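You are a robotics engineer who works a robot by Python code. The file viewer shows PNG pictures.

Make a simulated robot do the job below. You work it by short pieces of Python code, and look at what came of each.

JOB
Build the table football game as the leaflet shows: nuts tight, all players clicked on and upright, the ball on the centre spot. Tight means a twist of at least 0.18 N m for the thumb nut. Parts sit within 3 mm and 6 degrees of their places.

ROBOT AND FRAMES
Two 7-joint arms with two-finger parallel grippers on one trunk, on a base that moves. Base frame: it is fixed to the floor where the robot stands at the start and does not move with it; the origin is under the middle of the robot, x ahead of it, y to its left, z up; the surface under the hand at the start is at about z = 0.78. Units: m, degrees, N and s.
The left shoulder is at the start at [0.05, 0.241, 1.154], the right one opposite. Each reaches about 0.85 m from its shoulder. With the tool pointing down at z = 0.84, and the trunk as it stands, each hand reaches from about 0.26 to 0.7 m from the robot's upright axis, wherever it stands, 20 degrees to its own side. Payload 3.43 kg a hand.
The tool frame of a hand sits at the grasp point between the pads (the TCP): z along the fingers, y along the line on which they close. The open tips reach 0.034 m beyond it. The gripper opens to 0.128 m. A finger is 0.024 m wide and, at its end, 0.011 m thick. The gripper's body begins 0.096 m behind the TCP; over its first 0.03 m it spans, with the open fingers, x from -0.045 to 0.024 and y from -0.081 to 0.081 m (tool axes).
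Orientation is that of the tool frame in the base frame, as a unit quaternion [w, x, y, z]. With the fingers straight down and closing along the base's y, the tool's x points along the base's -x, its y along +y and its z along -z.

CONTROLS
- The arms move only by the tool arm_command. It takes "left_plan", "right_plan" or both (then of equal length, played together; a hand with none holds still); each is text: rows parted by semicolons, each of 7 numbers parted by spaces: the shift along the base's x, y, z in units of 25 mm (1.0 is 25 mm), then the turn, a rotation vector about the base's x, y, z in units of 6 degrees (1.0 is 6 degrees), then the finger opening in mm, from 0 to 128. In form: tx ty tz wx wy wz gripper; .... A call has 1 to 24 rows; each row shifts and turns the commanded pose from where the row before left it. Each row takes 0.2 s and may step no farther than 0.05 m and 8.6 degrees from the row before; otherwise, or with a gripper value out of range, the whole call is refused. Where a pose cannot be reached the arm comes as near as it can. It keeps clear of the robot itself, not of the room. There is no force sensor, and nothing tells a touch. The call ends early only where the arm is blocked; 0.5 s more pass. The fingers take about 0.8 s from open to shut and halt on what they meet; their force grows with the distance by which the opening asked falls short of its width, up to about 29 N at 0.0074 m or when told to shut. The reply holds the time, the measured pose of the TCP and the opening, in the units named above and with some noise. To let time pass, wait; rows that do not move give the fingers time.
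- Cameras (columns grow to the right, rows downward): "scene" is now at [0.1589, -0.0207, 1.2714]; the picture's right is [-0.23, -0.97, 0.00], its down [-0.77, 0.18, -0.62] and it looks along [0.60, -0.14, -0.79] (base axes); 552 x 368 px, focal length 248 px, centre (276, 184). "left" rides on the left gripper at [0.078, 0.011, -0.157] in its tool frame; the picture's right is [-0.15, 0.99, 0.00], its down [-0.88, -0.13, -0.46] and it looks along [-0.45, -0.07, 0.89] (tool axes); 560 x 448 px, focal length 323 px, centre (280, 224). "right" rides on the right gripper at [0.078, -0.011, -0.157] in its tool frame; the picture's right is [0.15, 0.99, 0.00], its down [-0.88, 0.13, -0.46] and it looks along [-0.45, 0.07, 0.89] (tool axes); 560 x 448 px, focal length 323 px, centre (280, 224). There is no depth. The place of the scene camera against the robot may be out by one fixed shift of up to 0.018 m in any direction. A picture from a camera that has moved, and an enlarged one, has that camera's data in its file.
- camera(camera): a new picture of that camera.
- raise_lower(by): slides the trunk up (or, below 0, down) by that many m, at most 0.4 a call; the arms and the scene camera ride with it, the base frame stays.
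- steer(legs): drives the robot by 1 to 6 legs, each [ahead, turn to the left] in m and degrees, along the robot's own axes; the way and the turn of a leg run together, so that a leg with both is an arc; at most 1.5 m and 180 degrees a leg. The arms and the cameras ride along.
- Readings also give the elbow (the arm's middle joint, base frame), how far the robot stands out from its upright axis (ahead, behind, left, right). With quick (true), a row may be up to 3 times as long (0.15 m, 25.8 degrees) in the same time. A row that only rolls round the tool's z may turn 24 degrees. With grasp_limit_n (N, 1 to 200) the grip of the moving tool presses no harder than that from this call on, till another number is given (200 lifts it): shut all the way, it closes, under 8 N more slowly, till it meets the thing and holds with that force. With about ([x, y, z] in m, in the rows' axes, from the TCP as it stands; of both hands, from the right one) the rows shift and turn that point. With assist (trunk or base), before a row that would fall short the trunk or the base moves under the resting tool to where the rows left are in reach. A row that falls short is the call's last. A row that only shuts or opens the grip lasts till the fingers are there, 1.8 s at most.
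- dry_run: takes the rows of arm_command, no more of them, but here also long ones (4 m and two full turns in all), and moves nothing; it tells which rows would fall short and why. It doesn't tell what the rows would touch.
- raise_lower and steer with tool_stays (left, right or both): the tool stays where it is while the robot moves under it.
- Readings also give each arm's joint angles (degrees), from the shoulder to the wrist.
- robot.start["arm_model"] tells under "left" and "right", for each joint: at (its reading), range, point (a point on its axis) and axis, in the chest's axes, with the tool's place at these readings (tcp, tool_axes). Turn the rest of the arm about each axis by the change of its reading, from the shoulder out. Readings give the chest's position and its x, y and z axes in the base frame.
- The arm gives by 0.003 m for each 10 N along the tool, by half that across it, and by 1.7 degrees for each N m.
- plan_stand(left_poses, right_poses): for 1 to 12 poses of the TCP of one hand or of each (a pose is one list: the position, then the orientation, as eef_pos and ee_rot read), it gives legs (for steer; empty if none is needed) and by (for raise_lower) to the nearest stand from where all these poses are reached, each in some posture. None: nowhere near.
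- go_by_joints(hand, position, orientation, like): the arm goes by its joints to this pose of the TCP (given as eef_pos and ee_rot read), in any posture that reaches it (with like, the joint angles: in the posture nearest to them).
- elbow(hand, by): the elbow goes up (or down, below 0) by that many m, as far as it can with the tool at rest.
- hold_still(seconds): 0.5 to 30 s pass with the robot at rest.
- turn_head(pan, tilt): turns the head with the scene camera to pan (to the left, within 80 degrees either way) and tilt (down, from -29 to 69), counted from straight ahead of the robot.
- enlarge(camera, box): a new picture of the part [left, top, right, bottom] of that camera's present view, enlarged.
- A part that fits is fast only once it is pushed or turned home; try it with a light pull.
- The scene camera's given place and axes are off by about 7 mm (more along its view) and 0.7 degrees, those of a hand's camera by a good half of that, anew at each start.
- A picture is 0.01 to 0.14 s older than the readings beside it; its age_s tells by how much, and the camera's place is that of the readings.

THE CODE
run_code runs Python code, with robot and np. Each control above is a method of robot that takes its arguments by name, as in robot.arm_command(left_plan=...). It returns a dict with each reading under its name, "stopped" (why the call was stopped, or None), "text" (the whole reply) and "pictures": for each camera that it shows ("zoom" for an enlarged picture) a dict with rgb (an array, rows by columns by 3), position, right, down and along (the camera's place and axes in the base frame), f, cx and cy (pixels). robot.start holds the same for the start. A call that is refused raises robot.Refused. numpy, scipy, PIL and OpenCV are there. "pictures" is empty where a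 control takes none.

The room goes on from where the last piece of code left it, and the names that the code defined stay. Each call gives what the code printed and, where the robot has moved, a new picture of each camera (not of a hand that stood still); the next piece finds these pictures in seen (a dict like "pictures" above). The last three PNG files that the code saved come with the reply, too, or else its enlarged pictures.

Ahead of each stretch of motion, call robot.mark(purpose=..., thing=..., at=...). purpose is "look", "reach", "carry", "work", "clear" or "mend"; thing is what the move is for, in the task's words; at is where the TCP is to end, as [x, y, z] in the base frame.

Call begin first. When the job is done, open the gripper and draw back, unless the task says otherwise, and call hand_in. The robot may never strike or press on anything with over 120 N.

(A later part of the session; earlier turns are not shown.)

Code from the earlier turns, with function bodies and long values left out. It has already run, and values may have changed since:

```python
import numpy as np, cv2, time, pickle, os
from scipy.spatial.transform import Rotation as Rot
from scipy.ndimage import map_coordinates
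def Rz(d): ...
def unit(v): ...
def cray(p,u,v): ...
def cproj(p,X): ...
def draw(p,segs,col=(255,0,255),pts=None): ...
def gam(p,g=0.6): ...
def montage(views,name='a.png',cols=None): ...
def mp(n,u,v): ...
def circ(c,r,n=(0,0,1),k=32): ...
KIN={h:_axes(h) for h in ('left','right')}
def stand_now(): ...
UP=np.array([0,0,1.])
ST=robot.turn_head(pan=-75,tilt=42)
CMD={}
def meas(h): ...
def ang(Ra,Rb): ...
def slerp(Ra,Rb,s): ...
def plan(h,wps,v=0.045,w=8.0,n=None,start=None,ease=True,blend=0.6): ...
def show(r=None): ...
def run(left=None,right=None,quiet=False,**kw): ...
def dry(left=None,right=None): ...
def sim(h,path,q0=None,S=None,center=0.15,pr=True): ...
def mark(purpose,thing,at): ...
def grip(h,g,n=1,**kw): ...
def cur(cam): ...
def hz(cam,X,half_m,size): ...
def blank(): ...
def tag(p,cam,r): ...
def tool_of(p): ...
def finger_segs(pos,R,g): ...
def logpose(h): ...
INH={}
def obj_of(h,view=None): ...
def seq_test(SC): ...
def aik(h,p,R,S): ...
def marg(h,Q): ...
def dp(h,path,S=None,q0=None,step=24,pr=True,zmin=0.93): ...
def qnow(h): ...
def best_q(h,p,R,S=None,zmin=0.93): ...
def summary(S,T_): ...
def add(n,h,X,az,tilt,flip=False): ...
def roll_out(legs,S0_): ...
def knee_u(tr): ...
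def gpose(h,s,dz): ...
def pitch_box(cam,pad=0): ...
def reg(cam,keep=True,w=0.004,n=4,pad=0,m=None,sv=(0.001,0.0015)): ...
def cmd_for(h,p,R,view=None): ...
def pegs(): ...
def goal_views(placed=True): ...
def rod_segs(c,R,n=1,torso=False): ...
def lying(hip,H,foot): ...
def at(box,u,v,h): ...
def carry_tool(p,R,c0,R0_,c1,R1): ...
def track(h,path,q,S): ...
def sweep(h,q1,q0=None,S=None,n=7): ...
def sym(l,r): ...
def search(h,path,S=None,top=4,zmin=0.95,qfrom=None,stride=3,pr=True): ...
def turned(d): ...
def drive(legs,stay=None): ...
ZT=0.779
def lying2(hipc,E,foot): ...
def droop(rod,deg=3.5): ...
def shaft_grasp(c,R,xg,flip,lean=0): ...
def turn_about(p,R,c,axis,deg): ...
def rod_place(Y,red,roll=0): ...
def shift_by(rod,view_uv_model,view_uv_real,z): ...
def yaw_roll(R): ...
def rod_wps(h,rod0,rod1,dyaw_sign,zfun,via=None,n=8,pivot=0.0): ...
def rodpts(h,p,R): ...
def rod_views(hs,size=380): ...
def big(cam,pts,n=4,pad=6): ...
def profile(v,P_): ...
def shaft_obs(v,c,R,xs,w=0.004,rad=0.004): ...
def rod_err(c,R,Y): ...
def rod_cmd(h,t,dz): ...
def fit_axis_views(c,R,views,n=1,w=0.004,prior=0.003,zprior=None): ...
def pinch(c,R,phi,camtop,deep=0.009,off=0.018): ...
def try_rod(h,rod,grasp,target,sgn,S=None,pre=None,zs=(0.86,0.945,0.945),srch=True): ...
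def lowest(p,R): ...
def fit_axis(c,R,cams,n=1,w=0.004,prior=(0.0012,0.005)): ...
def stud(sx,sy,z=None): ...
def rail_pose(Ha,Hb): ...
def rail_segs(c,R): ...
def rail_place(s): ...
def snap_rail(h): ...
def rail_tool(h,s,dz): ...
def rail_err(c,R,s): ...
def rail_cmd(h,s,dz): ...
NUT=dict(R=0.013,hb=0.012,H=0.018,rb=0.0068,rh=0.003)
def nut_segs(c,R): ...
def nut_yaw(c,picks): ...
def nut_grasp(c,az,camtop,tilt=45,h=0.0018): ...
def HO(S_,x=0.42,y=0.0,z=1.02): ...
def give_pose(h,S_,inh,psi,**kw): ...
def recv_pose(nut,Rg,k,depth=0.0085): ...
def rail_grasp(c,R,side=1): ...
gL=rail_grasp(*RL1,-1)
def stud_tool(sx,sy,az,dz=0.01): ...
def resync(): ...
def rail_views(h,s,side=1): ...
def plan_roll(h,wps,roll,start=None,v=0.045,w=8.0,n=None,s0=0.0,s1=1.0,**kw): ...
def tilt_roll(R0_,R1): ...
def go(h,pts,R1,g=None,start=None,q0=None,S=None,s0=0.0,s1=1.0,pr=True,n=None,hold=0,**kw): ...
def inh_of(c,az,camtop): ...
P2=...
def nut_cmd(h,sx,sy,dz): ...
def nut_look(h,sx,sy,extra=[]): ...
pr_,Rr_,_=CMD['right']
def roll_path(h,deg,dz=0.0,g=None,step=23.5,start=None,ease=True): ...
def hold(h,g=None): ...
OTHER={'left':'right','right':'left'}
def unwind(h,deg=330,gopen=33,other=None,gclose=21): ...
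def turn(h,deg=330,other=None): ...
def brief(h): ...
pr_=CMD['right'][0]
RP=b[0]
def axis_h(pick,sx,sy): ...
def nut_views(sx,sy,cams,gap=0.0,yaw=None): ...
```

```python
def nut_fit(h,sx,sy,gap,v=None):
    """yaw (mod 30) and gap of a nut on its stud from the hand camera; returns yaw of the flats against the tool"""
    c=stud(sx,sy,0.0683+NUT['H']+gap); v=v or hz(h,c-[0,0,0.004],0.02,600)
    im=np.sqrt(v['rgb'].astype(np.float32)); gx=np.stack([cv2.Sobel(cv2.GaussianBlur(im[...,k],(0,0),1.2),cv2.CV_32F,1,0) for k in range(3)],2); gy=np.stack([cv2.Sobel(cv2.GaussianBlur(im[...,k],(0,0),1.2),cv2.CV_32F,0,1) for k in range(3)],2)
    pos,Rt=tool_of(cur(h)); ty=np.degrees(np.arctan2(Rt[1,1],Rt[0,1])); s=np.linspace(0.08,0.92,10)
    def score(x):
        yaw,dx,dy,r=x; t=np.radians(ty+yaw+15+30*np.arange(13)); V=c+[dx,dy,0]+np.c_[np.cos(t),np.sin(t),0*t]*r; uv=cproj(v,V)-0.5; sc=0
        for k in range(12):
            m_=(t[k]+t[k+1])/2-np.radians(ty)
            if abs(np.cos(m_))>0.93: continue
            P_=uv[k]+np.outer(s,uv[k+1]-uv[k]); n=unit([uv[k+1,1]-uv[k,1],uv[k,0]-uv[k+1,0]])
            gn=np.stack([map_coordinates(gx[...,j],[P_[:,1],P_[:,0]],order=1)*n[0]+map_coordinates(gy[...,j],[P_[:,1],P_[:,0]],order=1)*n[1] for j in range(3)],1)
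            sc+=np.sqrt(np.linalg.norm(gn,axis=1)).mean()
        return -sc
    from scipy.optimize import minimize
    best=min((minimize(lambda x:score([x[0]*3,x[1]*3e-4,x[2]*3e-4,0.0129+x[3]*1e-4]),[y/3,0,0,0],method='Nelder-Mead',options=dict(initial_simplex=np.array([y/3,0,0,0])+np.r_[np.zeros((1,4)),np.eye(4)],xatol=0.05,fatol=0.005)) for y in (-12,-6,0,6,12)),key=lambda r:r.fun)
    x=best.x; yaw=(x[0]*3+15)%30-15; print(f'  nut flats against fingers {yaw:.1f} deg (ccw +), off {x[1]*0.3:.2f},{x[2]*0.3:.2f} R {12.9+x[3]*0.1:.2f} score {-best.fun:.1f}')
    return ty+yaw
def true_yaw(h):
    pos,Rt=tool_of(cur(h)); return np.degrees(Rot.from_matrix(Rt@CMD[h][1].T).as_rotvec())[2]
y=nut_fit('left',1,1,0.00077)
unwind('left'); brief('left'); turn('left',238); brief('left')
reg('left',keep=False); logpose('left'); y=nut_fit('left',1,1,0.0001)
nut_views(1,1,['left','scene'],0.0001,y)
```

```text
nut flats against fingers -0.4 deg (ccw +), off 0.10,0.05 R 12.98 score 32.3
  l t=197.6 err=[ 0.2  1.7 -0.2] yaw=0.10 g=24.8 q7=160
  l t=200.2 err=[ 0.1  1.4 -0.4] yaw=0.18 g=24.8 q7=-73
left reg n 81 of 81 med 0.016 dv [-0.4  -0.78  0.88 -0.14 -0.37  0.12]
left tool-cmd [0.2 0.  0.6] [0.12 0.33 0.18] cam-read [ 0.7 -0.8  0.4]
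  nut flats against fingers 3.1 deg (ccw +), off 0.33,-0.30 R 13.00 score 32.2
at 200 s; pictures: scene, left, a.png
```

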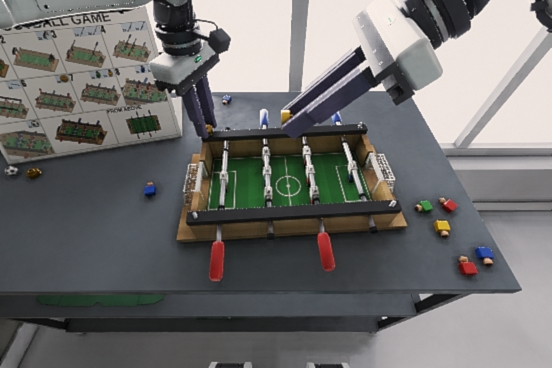

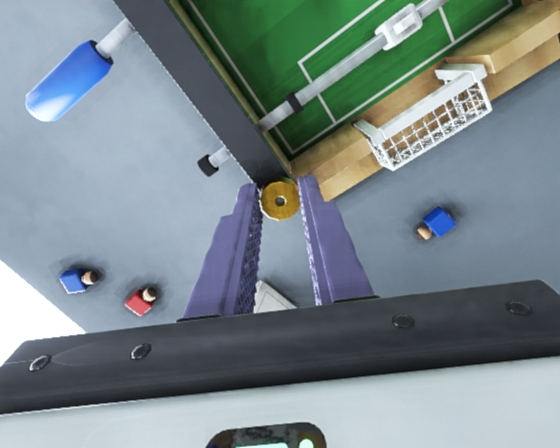

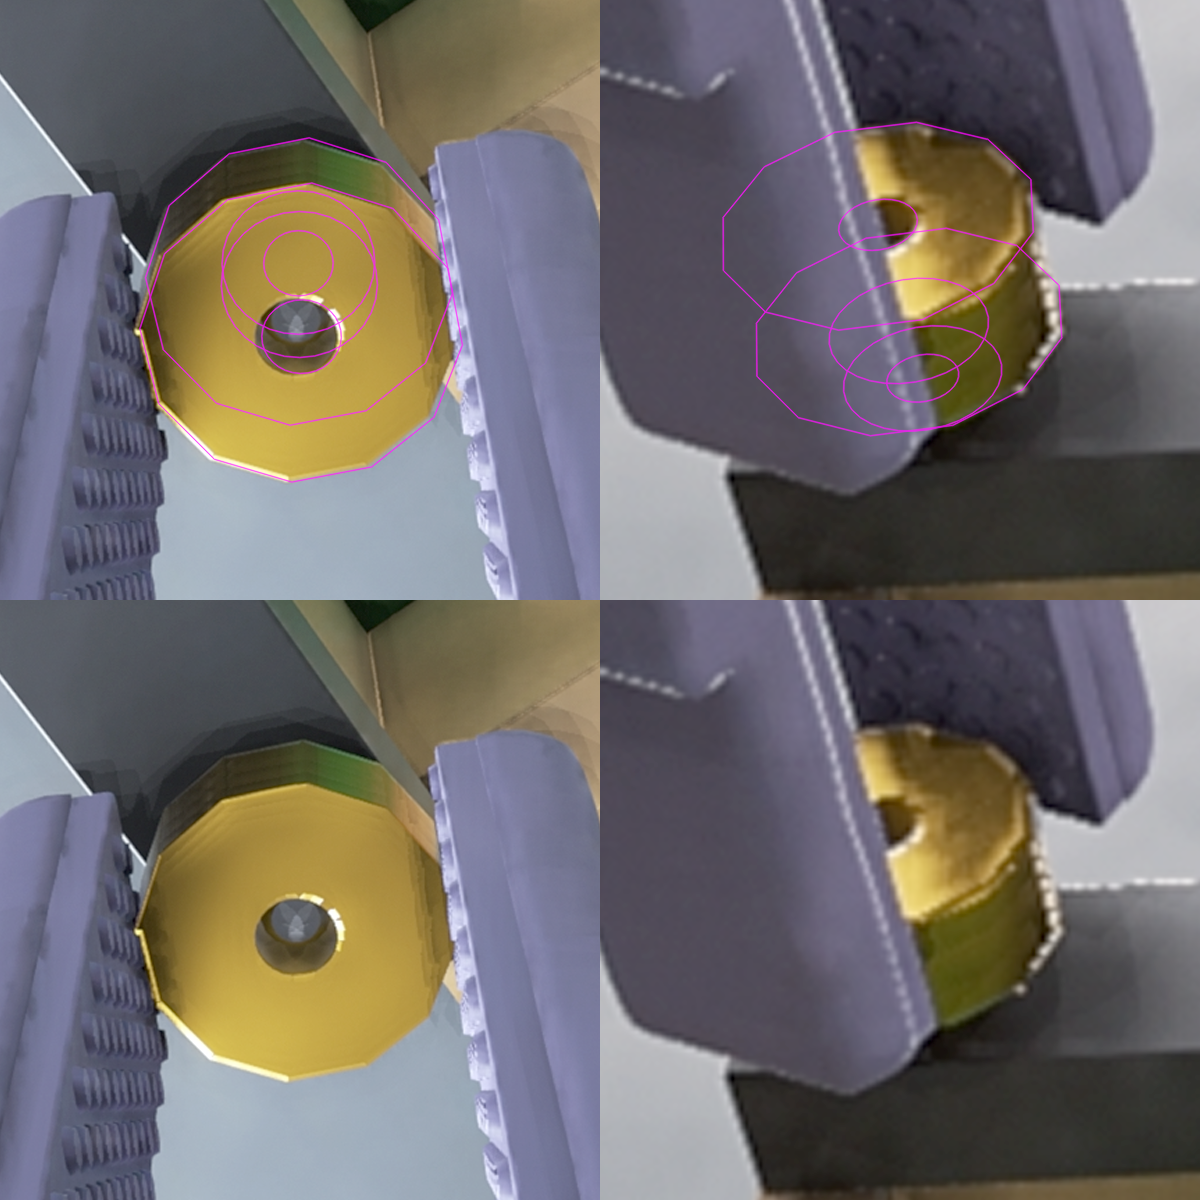

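```python
y0=y
turn('left',20); brief('left')
reg('left',keep=False); logpose('left'); y=nut_fit('left',1,1,0.0); print('nut turned cw (mod 30)',(y0-y+5)%30-5)
nut_views(1,1,['left','scene'],0.0,y)
```

```text
l t=200.9 err=[ 0.   1.5 -0.3] yaw=-0.20 g=25.2 q7=-93
left reg n 68 of 68 med 0.008 dv [-0.07 -1.4   1.12 -0.32  0.03  0.25]
left tool-cmd [-0.1  0.3  1.1] [ 0.14  0.1  -0.22] cam-read [-0.1  0.9  0.7]
  nut flats against fingers -6.8 deg (ccw +), off 0.28,-0.07 R 13.05 score 31.7
nut turned cw (mod 30) 0.2693303965516236
at 201 s; pictures: scene, left, a.png
```

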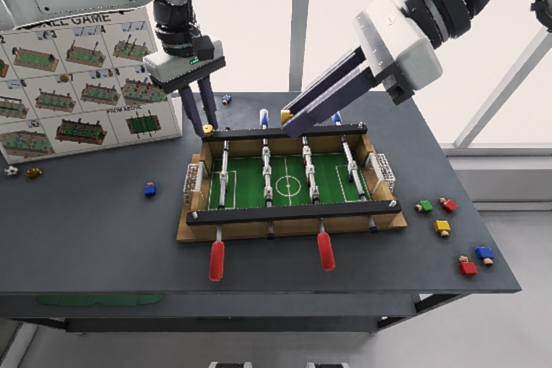

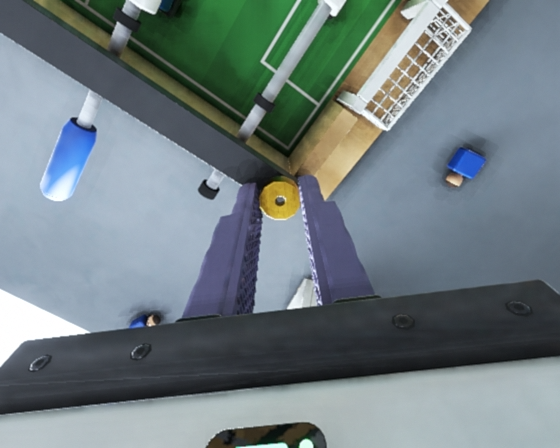

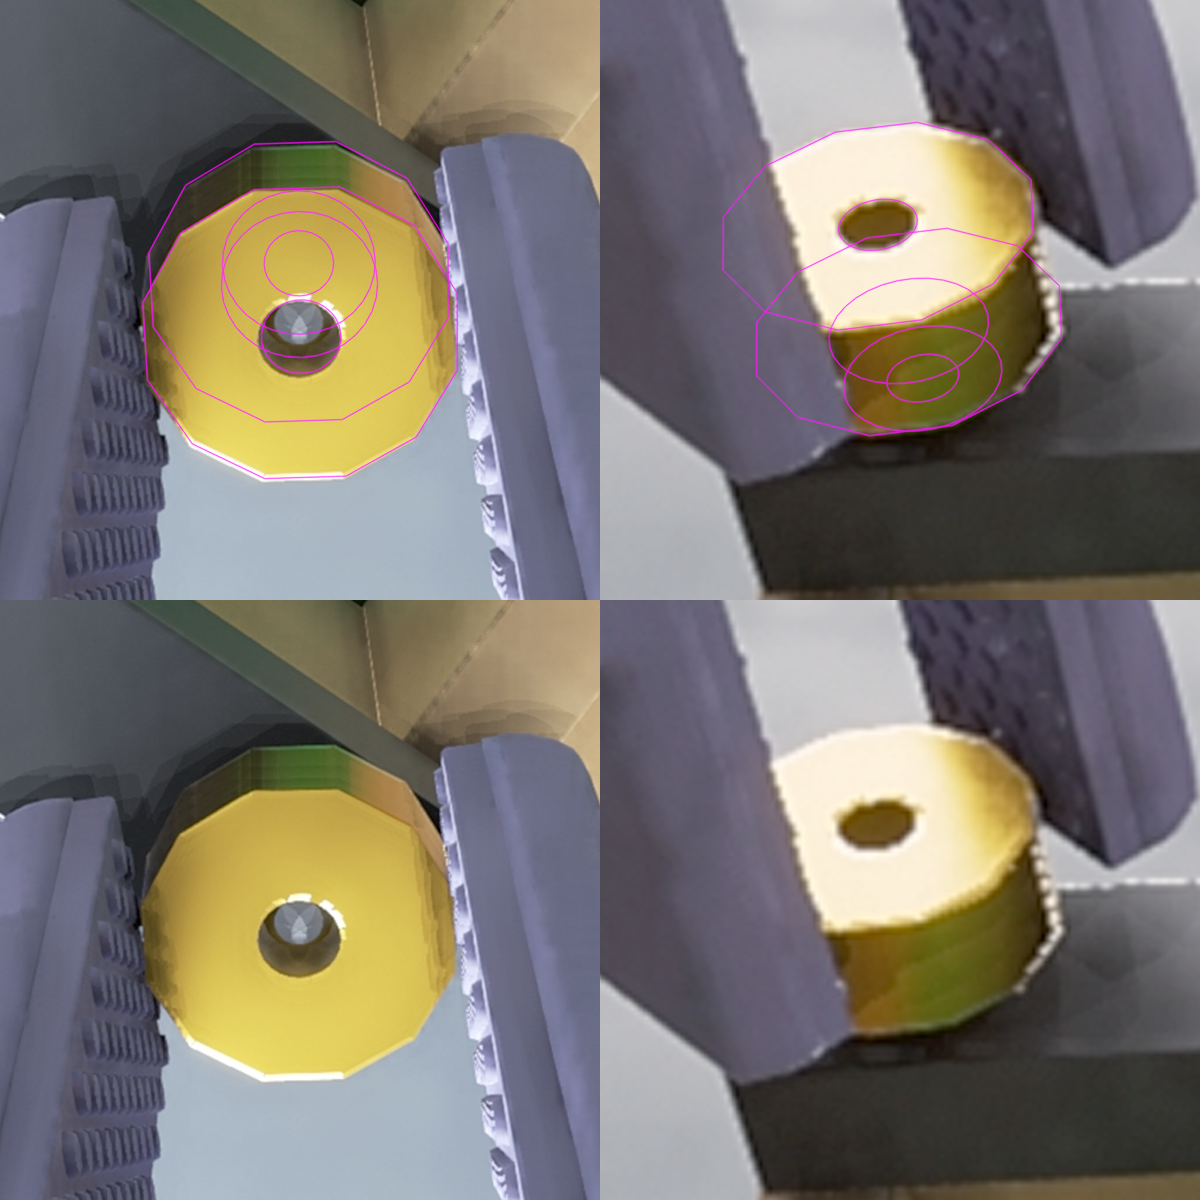

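```python
y0=y
p,R,_=CMD['left']
run(left=[(p,R,0)]+roll_path('left',43,g=0,step=12,ease=False),quiet=True); brief('left')
reg('left',keep=False); logpose('left'); y=nut_fit('left',1,1,0.0); print('nut turned cw (mod 30)',(y0-y+5)%30-5)
nut_views(1,1,['left','scene'],0.0,y)
```

```text
l t=202.6 err=[ 0.1  1.7 -0.3] yaw=0.43 g=24.1 q7=-135
left reg n 92 of 92 med 0.017 dv [-0.21 -0.81  1.24 -0.18  0.18  0.58]
left tool-cmd [0.1 0.5 0.5] [ 0.2  -0.    0.44] cam-read [ 0.8 -0.4 -0.6]
  nut flats against fingers 2.9 deg (ccw +), off 0.15,-0.01 R 13.01 score 31.0
nut turned cw (mod 30) 2.6744808769548882
at 203 s; pictures: scene, left, a.png
```

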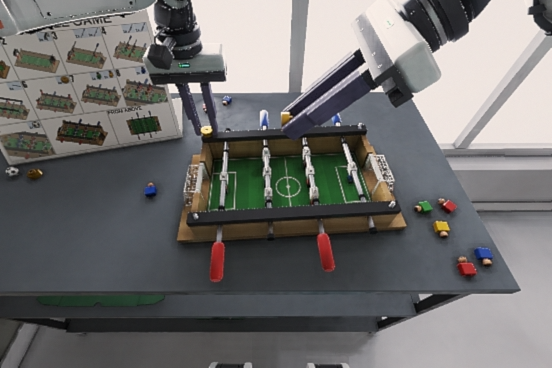

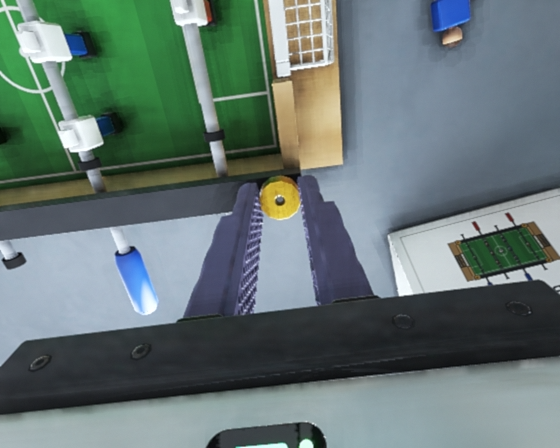

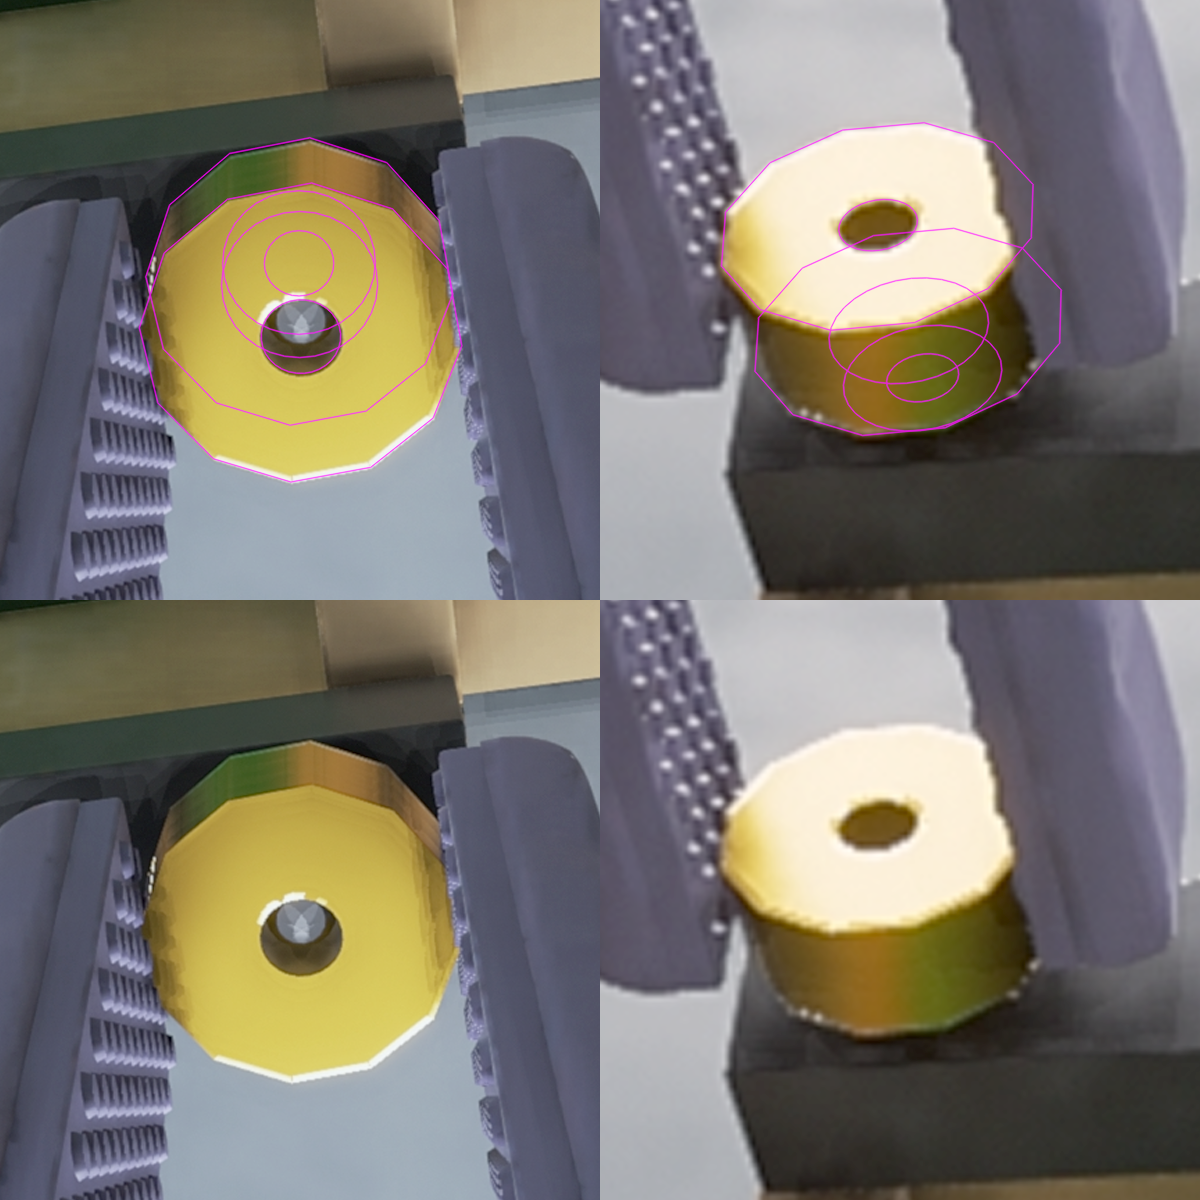

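```python
y0=y
run(left=roll_path('left',20,g=0,step=10,ease=False),quiet=True); brief('left')
reg('left',keep=False); logpose('left'); y=nut_fit('left',1,1,0.0); print('nut turned cw (mod 30)',(y0-y+5)%30-5); blank()
```

```text
l t=203.4 err=[ 0.2  1.7 -0.3] yaw=0.46 g=24.6 q7=-155
left reg n 99 of 99 med 0.018 dv [-0.52 -0.62  0.59 -0.1   1.07 -0.07]
left tool-cmd [0.2 0.6 0.6] [0.16 0.02 0.47] cam-read [ 1.6 -1.2  1. ]
  nut flats against fingers 4.9 deg (ccw +), off 0.23,0.04 R 12.99 score 31.7
nut turned cw (mod 30) 17.961356524282238
at 203 s; pictures: scene, left, z.png
```

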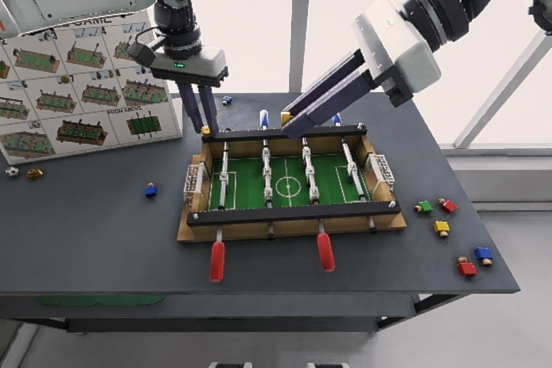

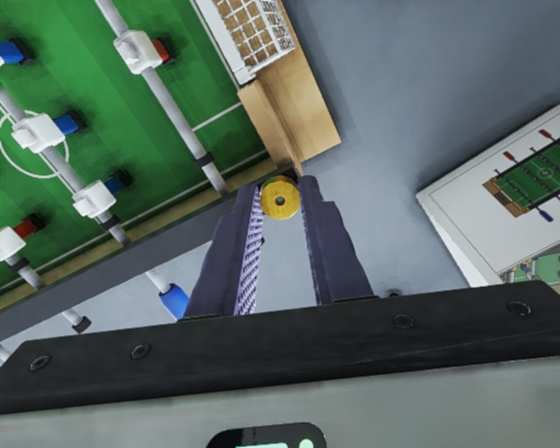

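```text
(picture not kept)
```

```python
ya=true_yaw('left'); ra=np.degrees(Rot.from_matrix(meas('left')[1]@CMD['left'][1].T).as_rotvec())[2]; qa=qnow('left'); y0=y
grip('left',34,quiet=True); brief('left')
reg('left',keep=False); logpose('left'); yb=true_yaw('left'); rb=np.degrees(Rot.from_matrix(meas('left')[1]@CMD['left'][1].T).as_rotvec())[2]
print('spring back',ya-yb,ra-rb,'-> N m',(ya-yb)/1.7,np.round(qnow('left')-qa,2))
y=nut_fit('left',1,1,0.0); print('nut turned cw (mod 30)',(y0-y+5)%30-5); nut_views(1,1,['left','scene'],0.0,y)
```

```text
l t=204.1 err=[ 0.2  1.7 -0.4] yaw=-0.13 g=34.7 q7=-156
left reg n 101 of 101 med 0.014 dv [-0.26 -0.51  0.99 -0.21  1.29 -1.45]
left tool-cmd [0.1 0.5 0.7] [ 0.19 -0.   -0.2 ] cam-read [ 1.1 -0.8  0.4]
spring back 0.6794131851931267 0.5838566357141138 -> N m 0.3996548148194863 [ 0.   0.   0.1  0.   0.   0.  -0.7]
  nut flats against fingers 5.3 deg (ccw +), off 0.20,0.00 R 13.02 score 35.8
nut turned cw (mod 30) 0.23341450476949888
at 204 s; pictures: scene, left, a.png
```

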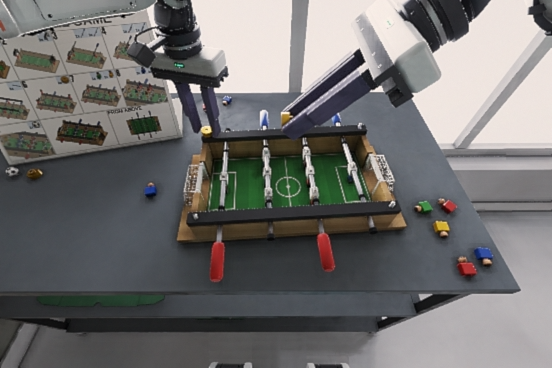

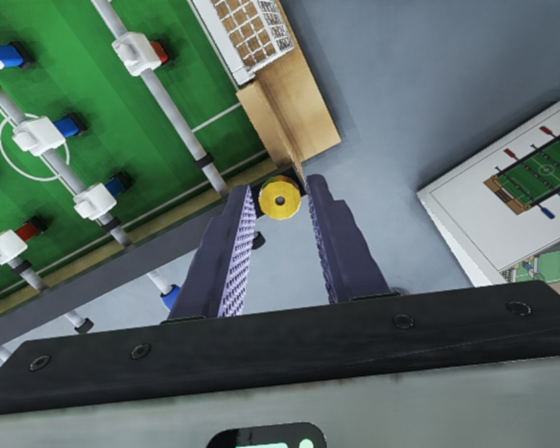

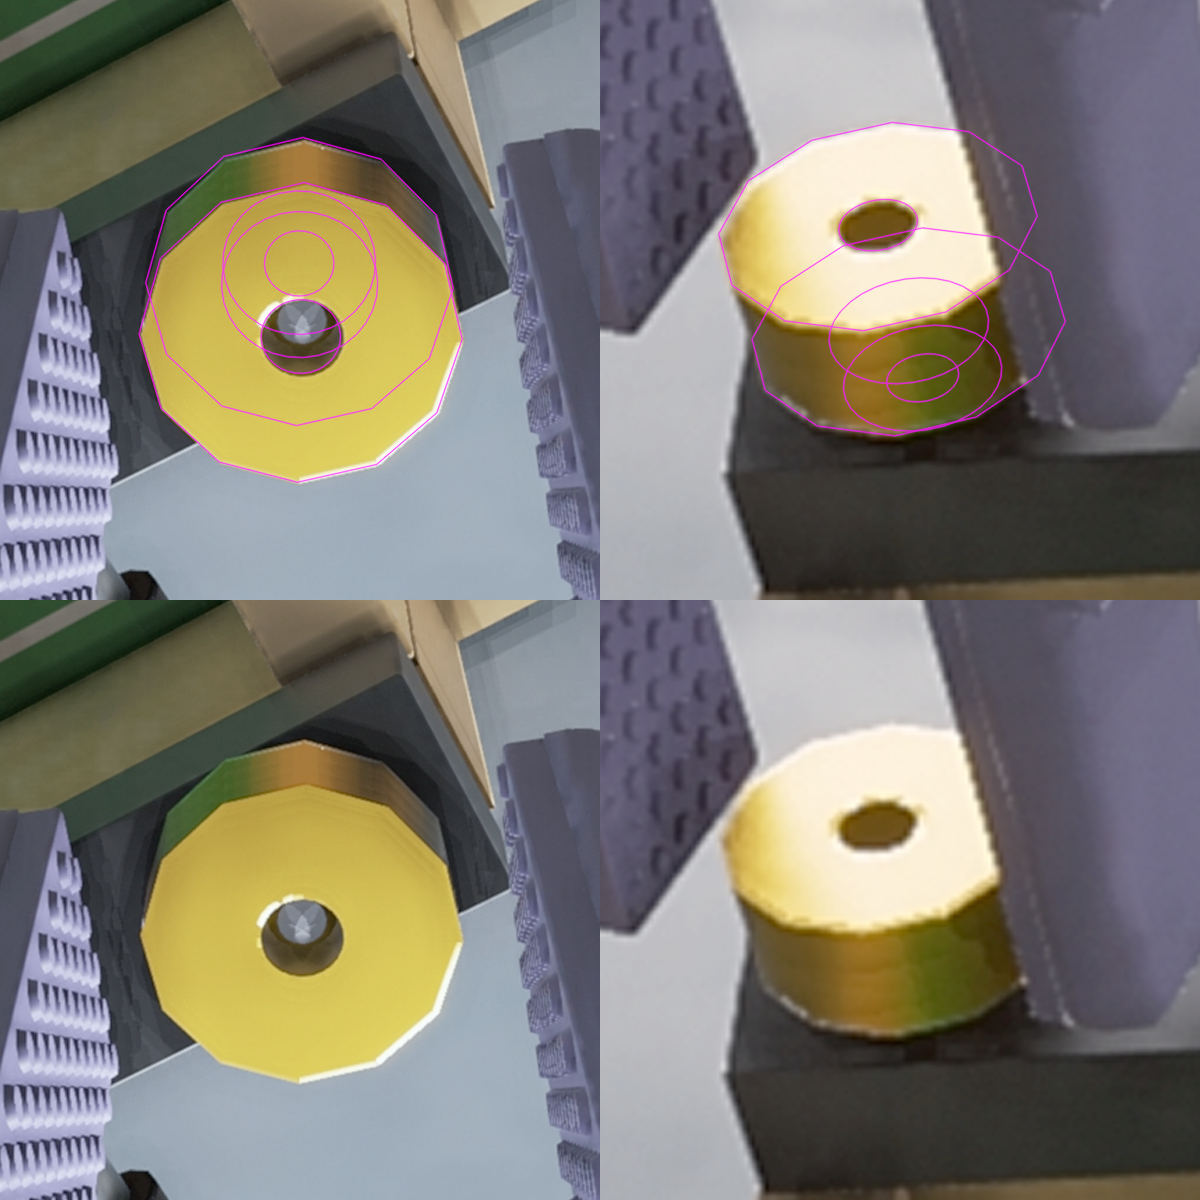

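```python
def recv_for(giver):
    c,Rn=obj_of(giver); Rg=tool_of(cur(giver))[1]; fw=Rz(stand_now()[2])[:,0]
    return recv_pose((c,Rn),Rg,1 if Rg[:,1]@fw>0 else -1)
def pathinfo(P_,k=2):
    for x in P_[::k]: print(np.round(x[0],3),'tipz',round(lowest(x[0],x[1])+ZT,3),'z',np.round(x[1][:,2],2),'cam',np.round(x[0]+x[1]@[0.09,0,-0.157],3))
reg('right',keep=False); r=recv_for('right'); print(np.round(r[0],4),np.round(r[1].T,2))
p,R,g=CMD['left']
b=go('left',[p+[0,0,0.035],r[0]-r[1][:,2]*0.11+[0.02,0,0]],r[1],42,hold=1,s0=0.03); 
LP=b[0]; LP=LP[:-1]+plan('left',[(LP[-1][0],r[1],42),(r[0]-r[1][:,2]*0.03,r[1],42)],start=LP[-2],ease=True)
sim('left',LP,center=0); pathinfo(LP); dry(left=LP); blank()
```

```text
right reg n 122 of 122 med 0.05 dv [ 0.41 -0.23 -0.25 -0.54 -0.17 -0.8 ]
[ 0.5682 -0.277   1.018 ] [[ 0.98 -0.22  0.  ]
 [-0.    0.    1.  ]
 [-0.22 -0.98  0.  ]]
  go left n=28 roll=-195 m=16 ez=1.11 jump=7 [76, 63, -94, 92, 2, 61, -19]
sim left n=31 end=[75, 57, -94, 102, 3, 45, -21] margin=16@0 err=0.2 jump=7 elbz=1.10
[ 0.739 -0.177  0.92 ] tipz 0.886 z [-0. -0. -1.] cam [ 0.66  -0.134  1.077]
[ 0.734 -0.176  0.943] tipz 0.907 z [-0.02 -0.06 -1.  ] cam [ 0.649 -0.144  1.099]
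[ 0.725 -0.176  0.951] tipz 0.914 z [-0.04 -0.17 -0.98] cam [ 0.641 -0.149  1.109]
[ 0.715 -0.175  0.957] tipz 0.918 z [-0.07 -0.29 -0.95] cam [ 0.639 -0.151  1.12 ]
[ 0.705 -0.175  0.963] tipz 0.923 z [-0.09 -0.4  -0.91] cam [ 0.642 -0.151  1.131]
[ 0.695 -0.174  0.969] tipz 0.929 z [-0.12 -0.51 -0.85] cam [ 0.652 -0.147  1.143]
[ 0.685 -0.174  0.975] tipz 0.938 z [-0.14 -0.61 -0.78] cam [ 0.665 -0.137  1.151]
[ 0.675 -0.173  0.981] tipz 0.948 z [-0.16 -0.7  -0.7 ] cam [ 0.682 -0.123  1.155]
[ 0.665 -0.172  0.987] tipz 0.954 z [-0.18 -0.78 -0.6 ] cam [ 0.699 -0.106  1.152]
[ 0.654 -0.172  0.993] tipz 0.959 z [-0.19 -0.85 -0.5 ] cam [ 0.716 -0.087  1.141]
[ 0.644 -0.171  0.999] tipz 0.965 z [-0.2  -0.9  -0.39] cam [ 0.729 -0.069  1.121]
[ 0.634 -0.171  1.005] tipz 0.973 z [-0.21 -0.94 -0.27] cam [ 0.738 -0.053  1.094]
[ 0.624 -0.17   1.011] tipz 0.983 z [-0.22 -0.96 -0.15] cam [ 0.741 -0.042  1.062]
[ 0.614 -0.17   1.017] tipz 0.995 z [-0.22 -0.98 -0.02] cam [ 0.736 -0.036  1.026]
[ 0.596 -0.203  1.018] tipz 0.998 z [-0.22 -0.98  0.  ] cam [ 0.718 -0.07   1.018]
[ 0.575 -0.248  1.018] tipz 0.998 z [-0.22 -0.98  0.  ] cam [ 0.697 -0.114  1.018]
DRY every row is in reach
at 204 s; pictures: scene, z.png
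```

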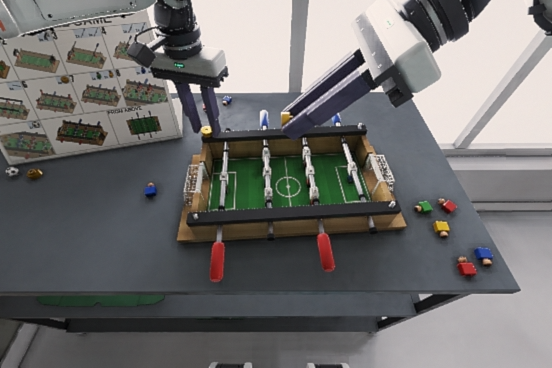

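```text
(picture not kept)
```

```python
def ho_look(giver,fing=False):
    h=OTHER[giver]; c,Rn=obj_of(giver); Sg=nut_segs(c,Rn)+[circ(c,0.0032,Rn[:,2])]; pl,Rl=tool_of(cur(h)); print('nut in receiver',np.round(Rl.T@(c-pl)*1000,1),np.round(Rl.T@Rn[:,2],3))
    Sf=finger_segs(pl,Rl,ST[h+'_grip_width']); vs=[hz(cm,c,0.03,600) for cm in (h,'scene',giver)]
    montage([gam(draw(draw(v,Sg),Sf,(0,255,255)),0.7) for v in vs],'a.png',3)
mark('reach','thumb nut',r[0])
run(left=LP)
reg('right',keep=False); ho_look('right')
```

```text
l p=[ 0.5721 -0.2464  1.0184] err=[-2.7  1.3  0.4] rot=[-0.08 -0.13  0.02] g=41.8 q=[74, 57, -94, 102, 3, 45, -22] elb=[0.46 0.22 1.1 ]
r p=[ 0.5545 -0.334   1.0341] err=[ 0.4  0.8 -2. ] rot=[ 0.08 -0.17  0.02] g=24.4 q=[74, 42, -61, 107, -75, 71, -29] elb=[ 0.32 -0.7   1.1 ]
t 211.3 stand [  0.1322  -0.2062 -12.5686   1.1543] stopped None
right reg n 109 of 109 med 0.058 dv [ 0.35 -0.19 -0.28 -0.68 -0.29 -0.6 ]
nut in receiver [ 2.8 -0.7 56. ] [-0.    -0.001  1.   ]
at 211 s; pictures: scene, left, a.png
```

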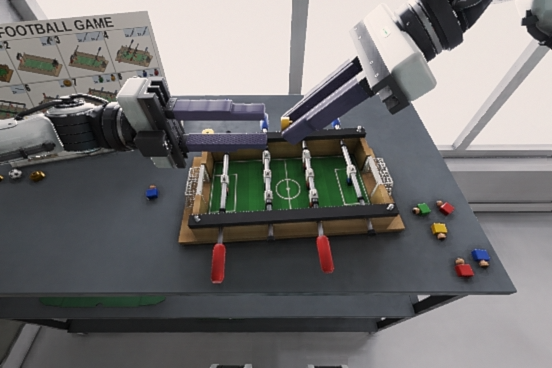

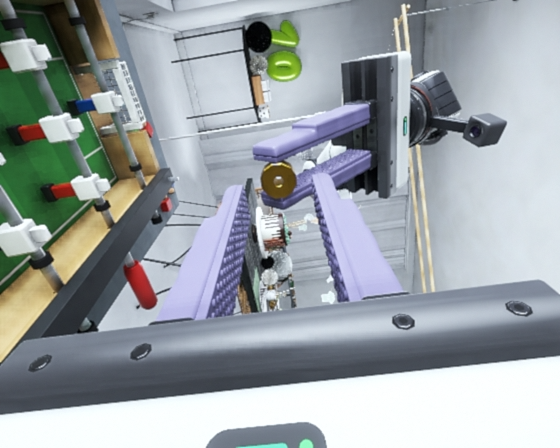

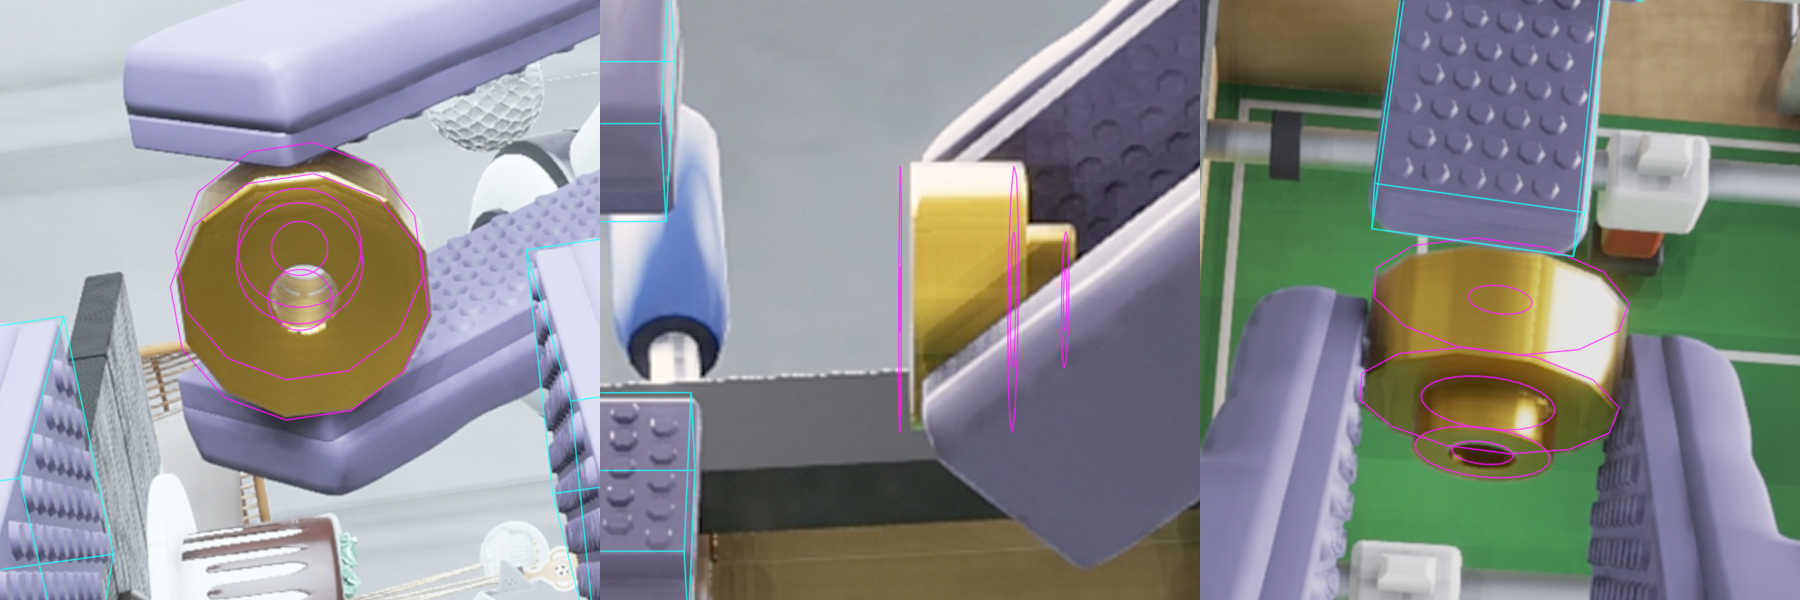

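```python
INH['right']=(INH['right'][0]+INH['right'][1][:,2]*0.0006,INH['right'][1])
r=recv_for('right'); a=cmd_for('left',*r); print(np.round((a[0]-CMD['left'][0])*1000,1),ang(a[1],CMD['left'][1]))
run(left=plan('left',[(a[0],a[1],42)],n=3),quiet=True)
reg('right',keep=False); ho_look('right')
```

```text
[ -4.  -30.9  -0.7] 0.1472188554437483
right reg n 110 of 110 med 0.056 dv [ 0.38 -0.19 -0.29 -0.58 -0.38 -0.72]
nut in receiver [-2.1  1.  25.5] [-0.001 -0.     1.   ]
at 212 s; pictures: scene, left, a.png
```

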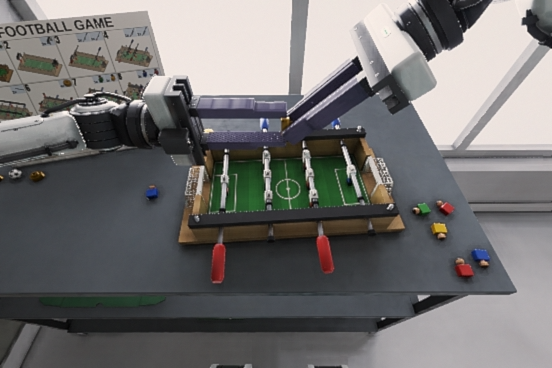

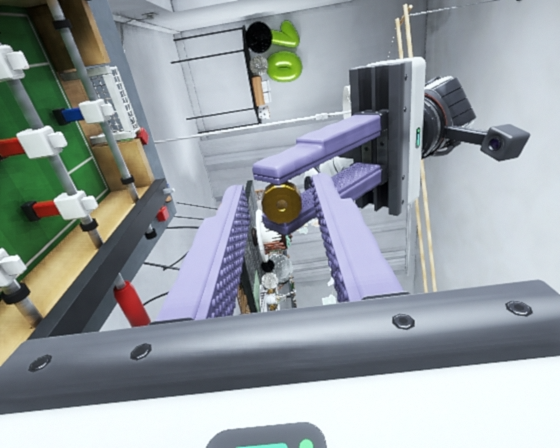

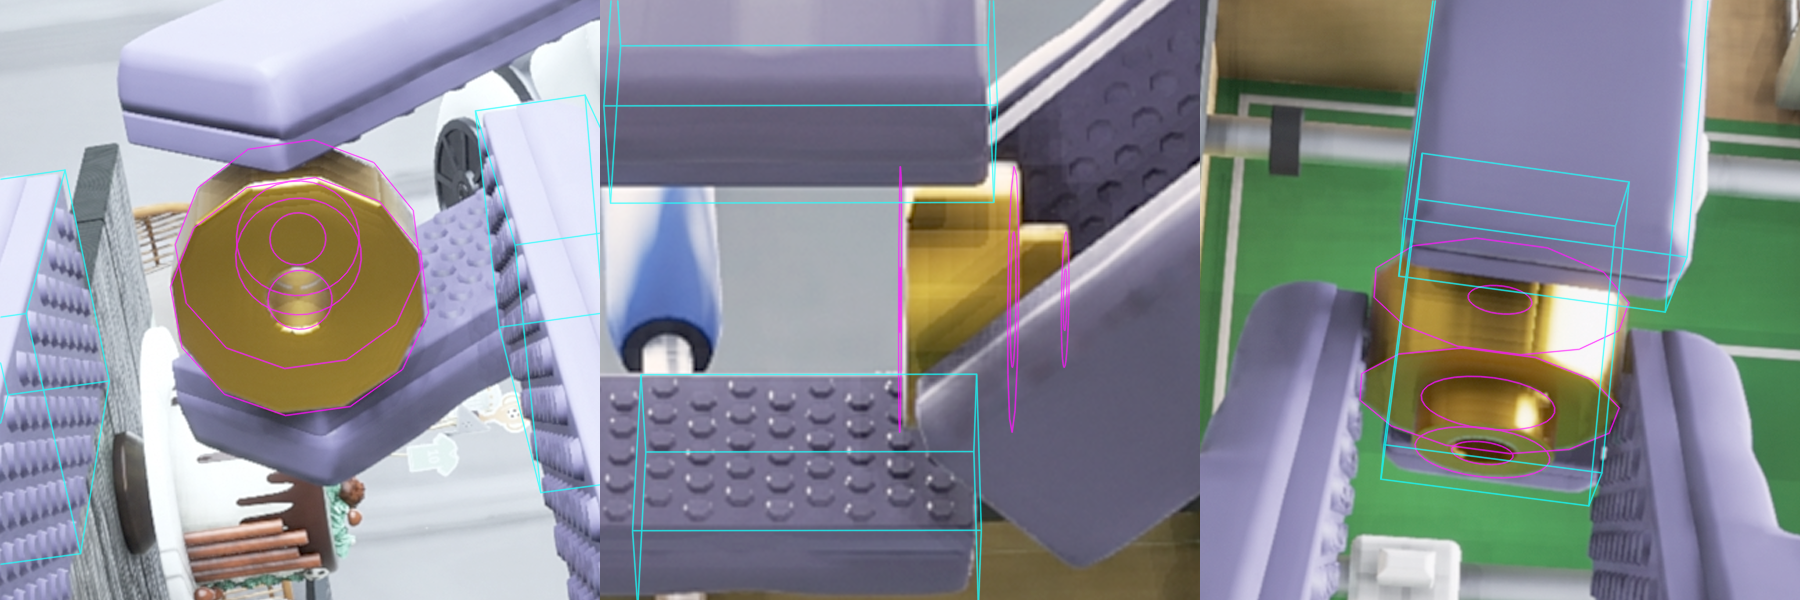

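```python
p,R,g=CMD['left']; p=p+R@[-0.0019,0.0008,0.0005]
run(left=[(p,R,42),(p,R,42)],quiet=True)
reg('right',keep=False); ho_look('right'); show()
```

```text
right reg n 108 of 108 med 0.057 dv [ 0.31 -0.24 -0.29 -0.47 -0.38 -0.78]
nut in receiver [ 0.1 -1.4 25.9] [-0. -0.  1.]
l p=[ 0.5679 -0.2771  1.0203] err=[-0.9  1.6  2.2] rot=[-0.15 -0.26  0.05] g=41.8 q=[73, 53, -93, 102, 3, 41, -21] elb=[0.47 0.2  1.1 ]
r p=[ 0.5546 -0.3341  1.0342] err=[ 0.5  0.7 -1.9] rot=[ 0.08 -0.17  0.02] g=24.4 q=[74, 42, -61, 107, -75, 71, -29] elb=[ 0.32 -0.7   1.1 ]
t 213.0 stand [  0.1322  -0.2062 -12.5742   1.1543] stopped None
at 213 s; pictures: scene, a.png
```

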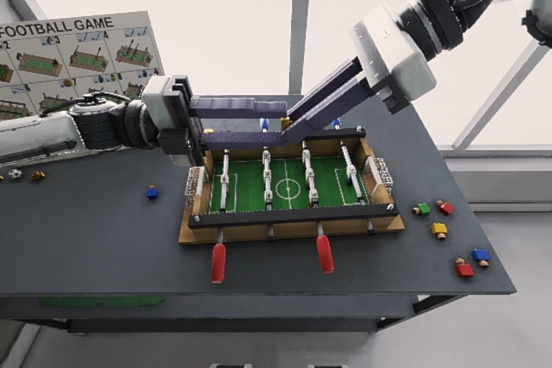

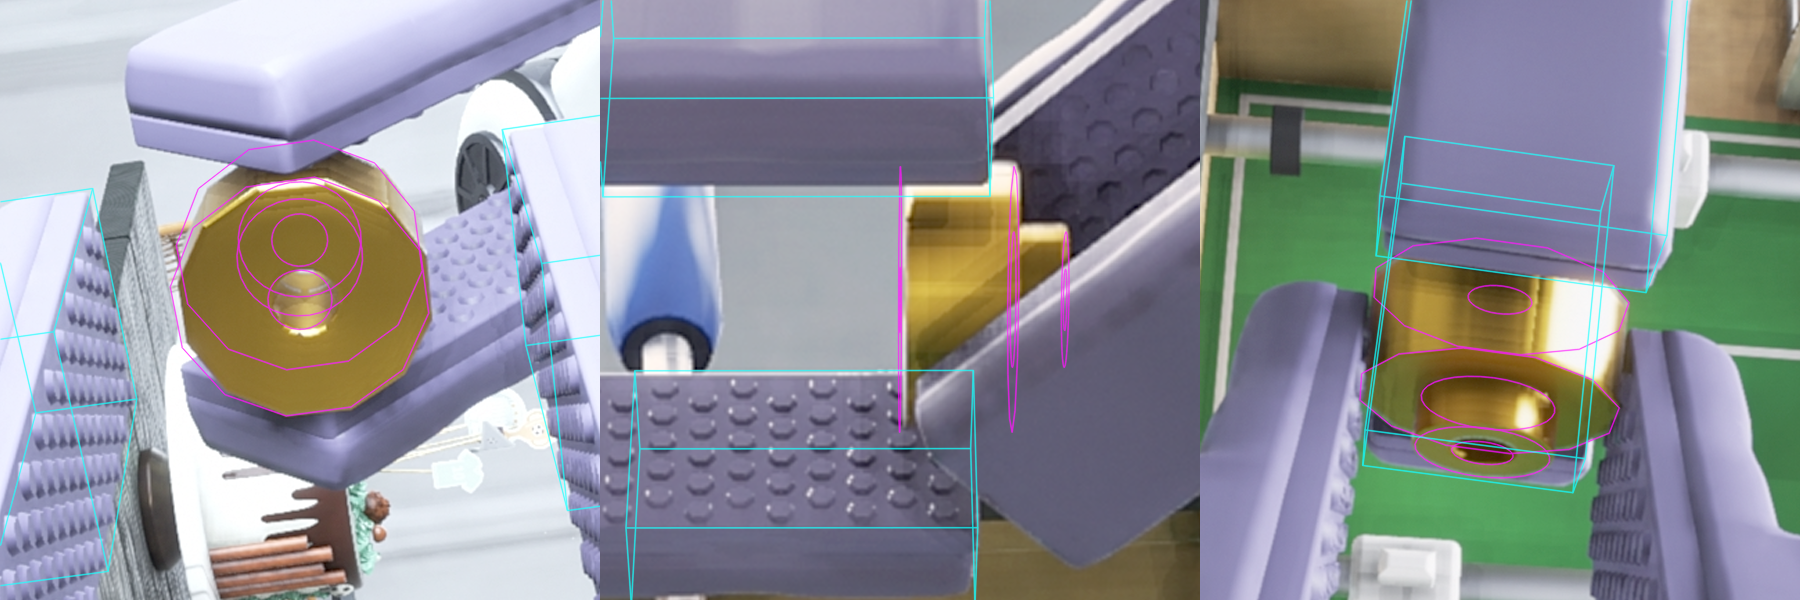

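```python
grip('left',0)
c,Rn=obj_of('right'); pl,Rl=tool_of(cur('left')); INH['left']=(np.array([-0.0002,0,0.0260]),Rl.T@Rn); print(np.round(INH['left'][1],3))
S=stand_now(); p,R,g=CMD['left']
for az in (-100,-90,-80,-70):
    t=stud_tool(-1,1,az,0.004); Rt,roll=tilt_roll(R,t[1])
    LP=plan_roll('left',[(p-R[:,2]*0.03,R,0),(t[0]+[0,-0.01,0.04],slerp(R,Rt,0.9),0),(t[0],Rt,0)],roll,s0=0.05)
    m,qs,ez,jump=track('left',LP,qnow('left'),S); print(az,len(LP),round(m),np.round(qs[-1]),round(ez,2),round(jump))
    SP=[(t[0],t[1]@Rz(a),0) for a in range(15,331,15)]; m,q2,ez,jump=track('left',SP,qs[-1],S); print('   ',round(m),np.round(q2[-1]))
inhL=inh_of(np.zeros(3),0,True)
gL,nL=give_pose('left',S,inhL,90,x=0.44); fw=Rz(S[2])[:,0]; rR=recv_pose(nL,gL[1],1 if gL[1][:,1]@fw>0 else -1); print(np.round(rR[0],3),np.round(rR[1].T,2))
pr_,Rr_,_=CMD['right']
b=go('right',[pr_-Rr_[:,2]*0.04,rR[0]-rR[1][:,2]*0.12],rR[1],42,start=[pr_,Rr_,42],hold=1,s0=0.1); RP=b[0]; pathinfo(RP)
P2=plan('right',[(rR[0],rR[1],42)],start=RP[-1]); qr=sim('right',P2,q0=b[2][-1],center=0)
for sx in (1,-1):
  for az in (-170,170,150,130,110,90,60,30):
    t=stud_tool(sx,-1,az,0.004); Rt,roll=tilt_roll(rR[1],t[1])
    for rl in (roll,roll-360*np.sign(roll)):
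        if rl>0 or rl<-230: continue
        P3=plan_roll('right',[(rR[0]-rR[1][:,2]*0.03,rR[1],0),(t[0]+[0,0.01,0.04],slerp(rR[1],Rt,0.9),0),(t[0],Rt,0)],rl,s0=0.05,start=[rR[0],rR[1],0])
        m,qs,ez,jump=track('right',P3,qr,S); print(sx,az,round(rl),len(P3),round(m),np.round(qs[-1]),round(ez,2),round(jump))
blank()
```

```text
l p=[ 0.5686 -0.2774  1.0182] err=[-0.2  1.3  0.1] rot=[0.13 0.04 0.05] g=24.5 q=[73, 53, -93, 102, 3, 41, -21] elb=[0.48 0.2  1.09]
r p=[ 0.5546 -0.3341  1.0344] err=[ 0.5  0.7 -1.7] rot=[ 0.08 -0.17  0.02] g=24.4 q=[74, 42, -61, 107, -75, 71, -29] elb=[ 0.32 -0.7   1.1 ]
t 214.2 stand [  0.1322  -0.2062 -12.5686   1.1543] stopped None
[[ 0.004  1.     0.   ]
 [-1.     0.004  0.002]
 [ 0.002 -0.     1.   ]]
-100 18 -50 [ 147.   26. -154.  120.  -28.   36.  106.] 0 0
Traceback (most recent call last):
  File "code149", line 8, in <module>
    SP=[(t[0],t[1]@Rz(a),0) for a in range(15,331,15)]; m,q2,ez,jump=track('left',SP,qs[-1],S); print('   ',round(m),np.round(q2[-1]))
                                                                                                                              ~~^^^^
IndexError: list index out of range
at 214 s; pictures: scene, left
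```

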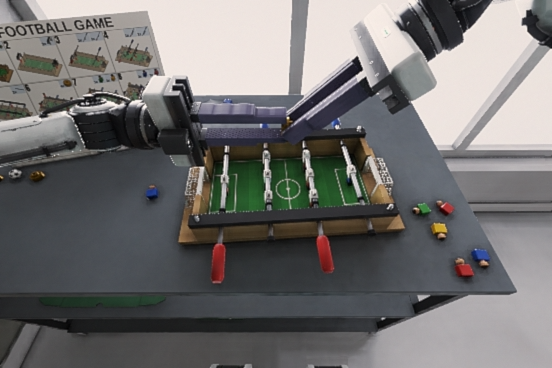

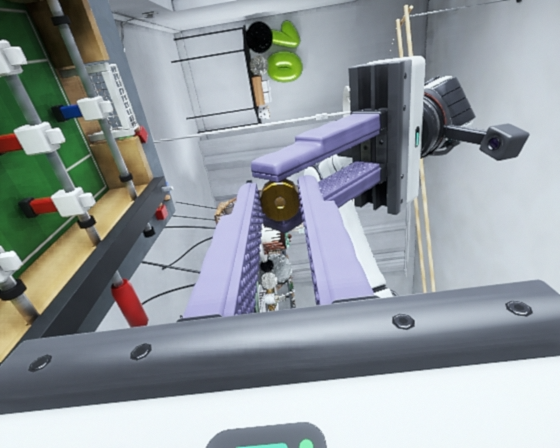

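```python
print(KIN['left'][3].tolist())
def stud_path(h,sx,sy,az,s0,s1=1.0,start=None,dz=0.004,up=0.04,back=0.03):
    p,R,g=start or CMD[h]; t=stud_tool(sx,sy,az,dz); Rt,roll=tilt_roll(R,t[1])
    if roll>40: roll-=360
    return plan_roll(h,[(p-R[:,2]*back,R,0),(t[0]+[0,0,up]+0.01*R[:,2],slerp(R,Rt,0.9),0),(t[0],Rt,0)],roll,s0=s0,s1=s1,start=[p,R,0]),t
for s0,s1 in ((0.05,1),(0.4,1),(0.6,1),(0.05,0.5)):
  for az in (-100,-80):
    LP,t=stud_path('left',-1,1,az,s0,s1)
    m,qs,ez,jump=track('left',LP,qnow('left'),S); print(s0,s1,az,len(LP),round(m),np.round(qs[-1]),round(ez,2),round(jump))
    print('     ',end=''); sim('left',LP,center=0.15)
LP,t=stud_path('left',-1,1,-80,0.05); dry(left=LP); print(best_q('left',*t)); blank()
```

```text
[[-66.0, 170.0], [-23.0, 147.0], [-147.0, 147.0], [2.0, 144.0], [-164.0, 164.0], [-115.0, 115.0], [-172.0, 172.0]]
0.05 1 -100 18 -50 [ 147.   26. -154.  121.  -28.   36.  106.] 0 0
     sim left n=18 end=[104, 41, -105, 121, -84, 80, 170] margin=2@17 err=0.2 jump=15 elbz=1.09
0.05 1 -80 19 -50 [ 144.   33. -153.  120.  -24.   34.  102.] 0 0
     sim left n=19 end=[137, 21, -145, 118, -53, 48, 170] margin=2@16 err=18.2 jump=29 elbz=1.09
0.4 1 -100 23 -50 [ 148.   14. -155.  121.  -33.   36.  125.] 0 0
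     sim left n=23 end=[104, 41, -105, 121, -84, 80, 170] margin=2@22 err=0.2 jump=12 elbz=1.09
0.4 1 -80 26 -50 [ 149.   20. -155.  121.  -29.   36.  124.] 0 0
     sim left n=26 end=[137, 21, -145, 118, -53, 48, 170] margin=2@23 err=18.2 jump=31 elbz=1.09
0.6 1 -100 31 -50 [ 146.   15. -153.  121.  -38.   37.  129.] 0 0
     sim left n=31 end=[104, 41, -105, 121, -84, 80, 170] margin=2@30 err=0.2 jump=10 elbz=1.09
0.6 1 -80 37 -50 [ 148.   15. -155.  121.  -33.   36.  136.] 0 0
     sim left n=37 end=[137, 21, -145, 118, -53, 48, 170] margin=2@34 err=18.2 jump=32 elbz=1.09
0.05 0.5 -100 28 -50 [ 142.   37. -154.  118.  -13.   33.  105.] 0 0
     sim left n=28 end=[106, 41, -107, 121, -83, 79, 170] margin=2@27 err=0.2 jump=13 elbz=1.09
0.05 0.5 -80 33 -50 [ 138.   41. -154.  116.   -3.   33.  112.] 0 0
     sim left n=33 end=[137, 21, -145, 118, -53, 48, 170] margin=2@23 err=18.2 jump=13 elbz=1.09
DRY every row is in reach
[([88, 43, -87, 121, -90, 92, -169], 2, 1.15), ([102, 42, -103, 121, 95, -82, 10], 31, 1.2), ([-65, 142, 63, 121, -79, 71, -171], 0, 1.25), ([-62, 143, 59, 121, 104, -68, 8], 3, 1.27)]
at 214 s; pictures: scene, z.png
```

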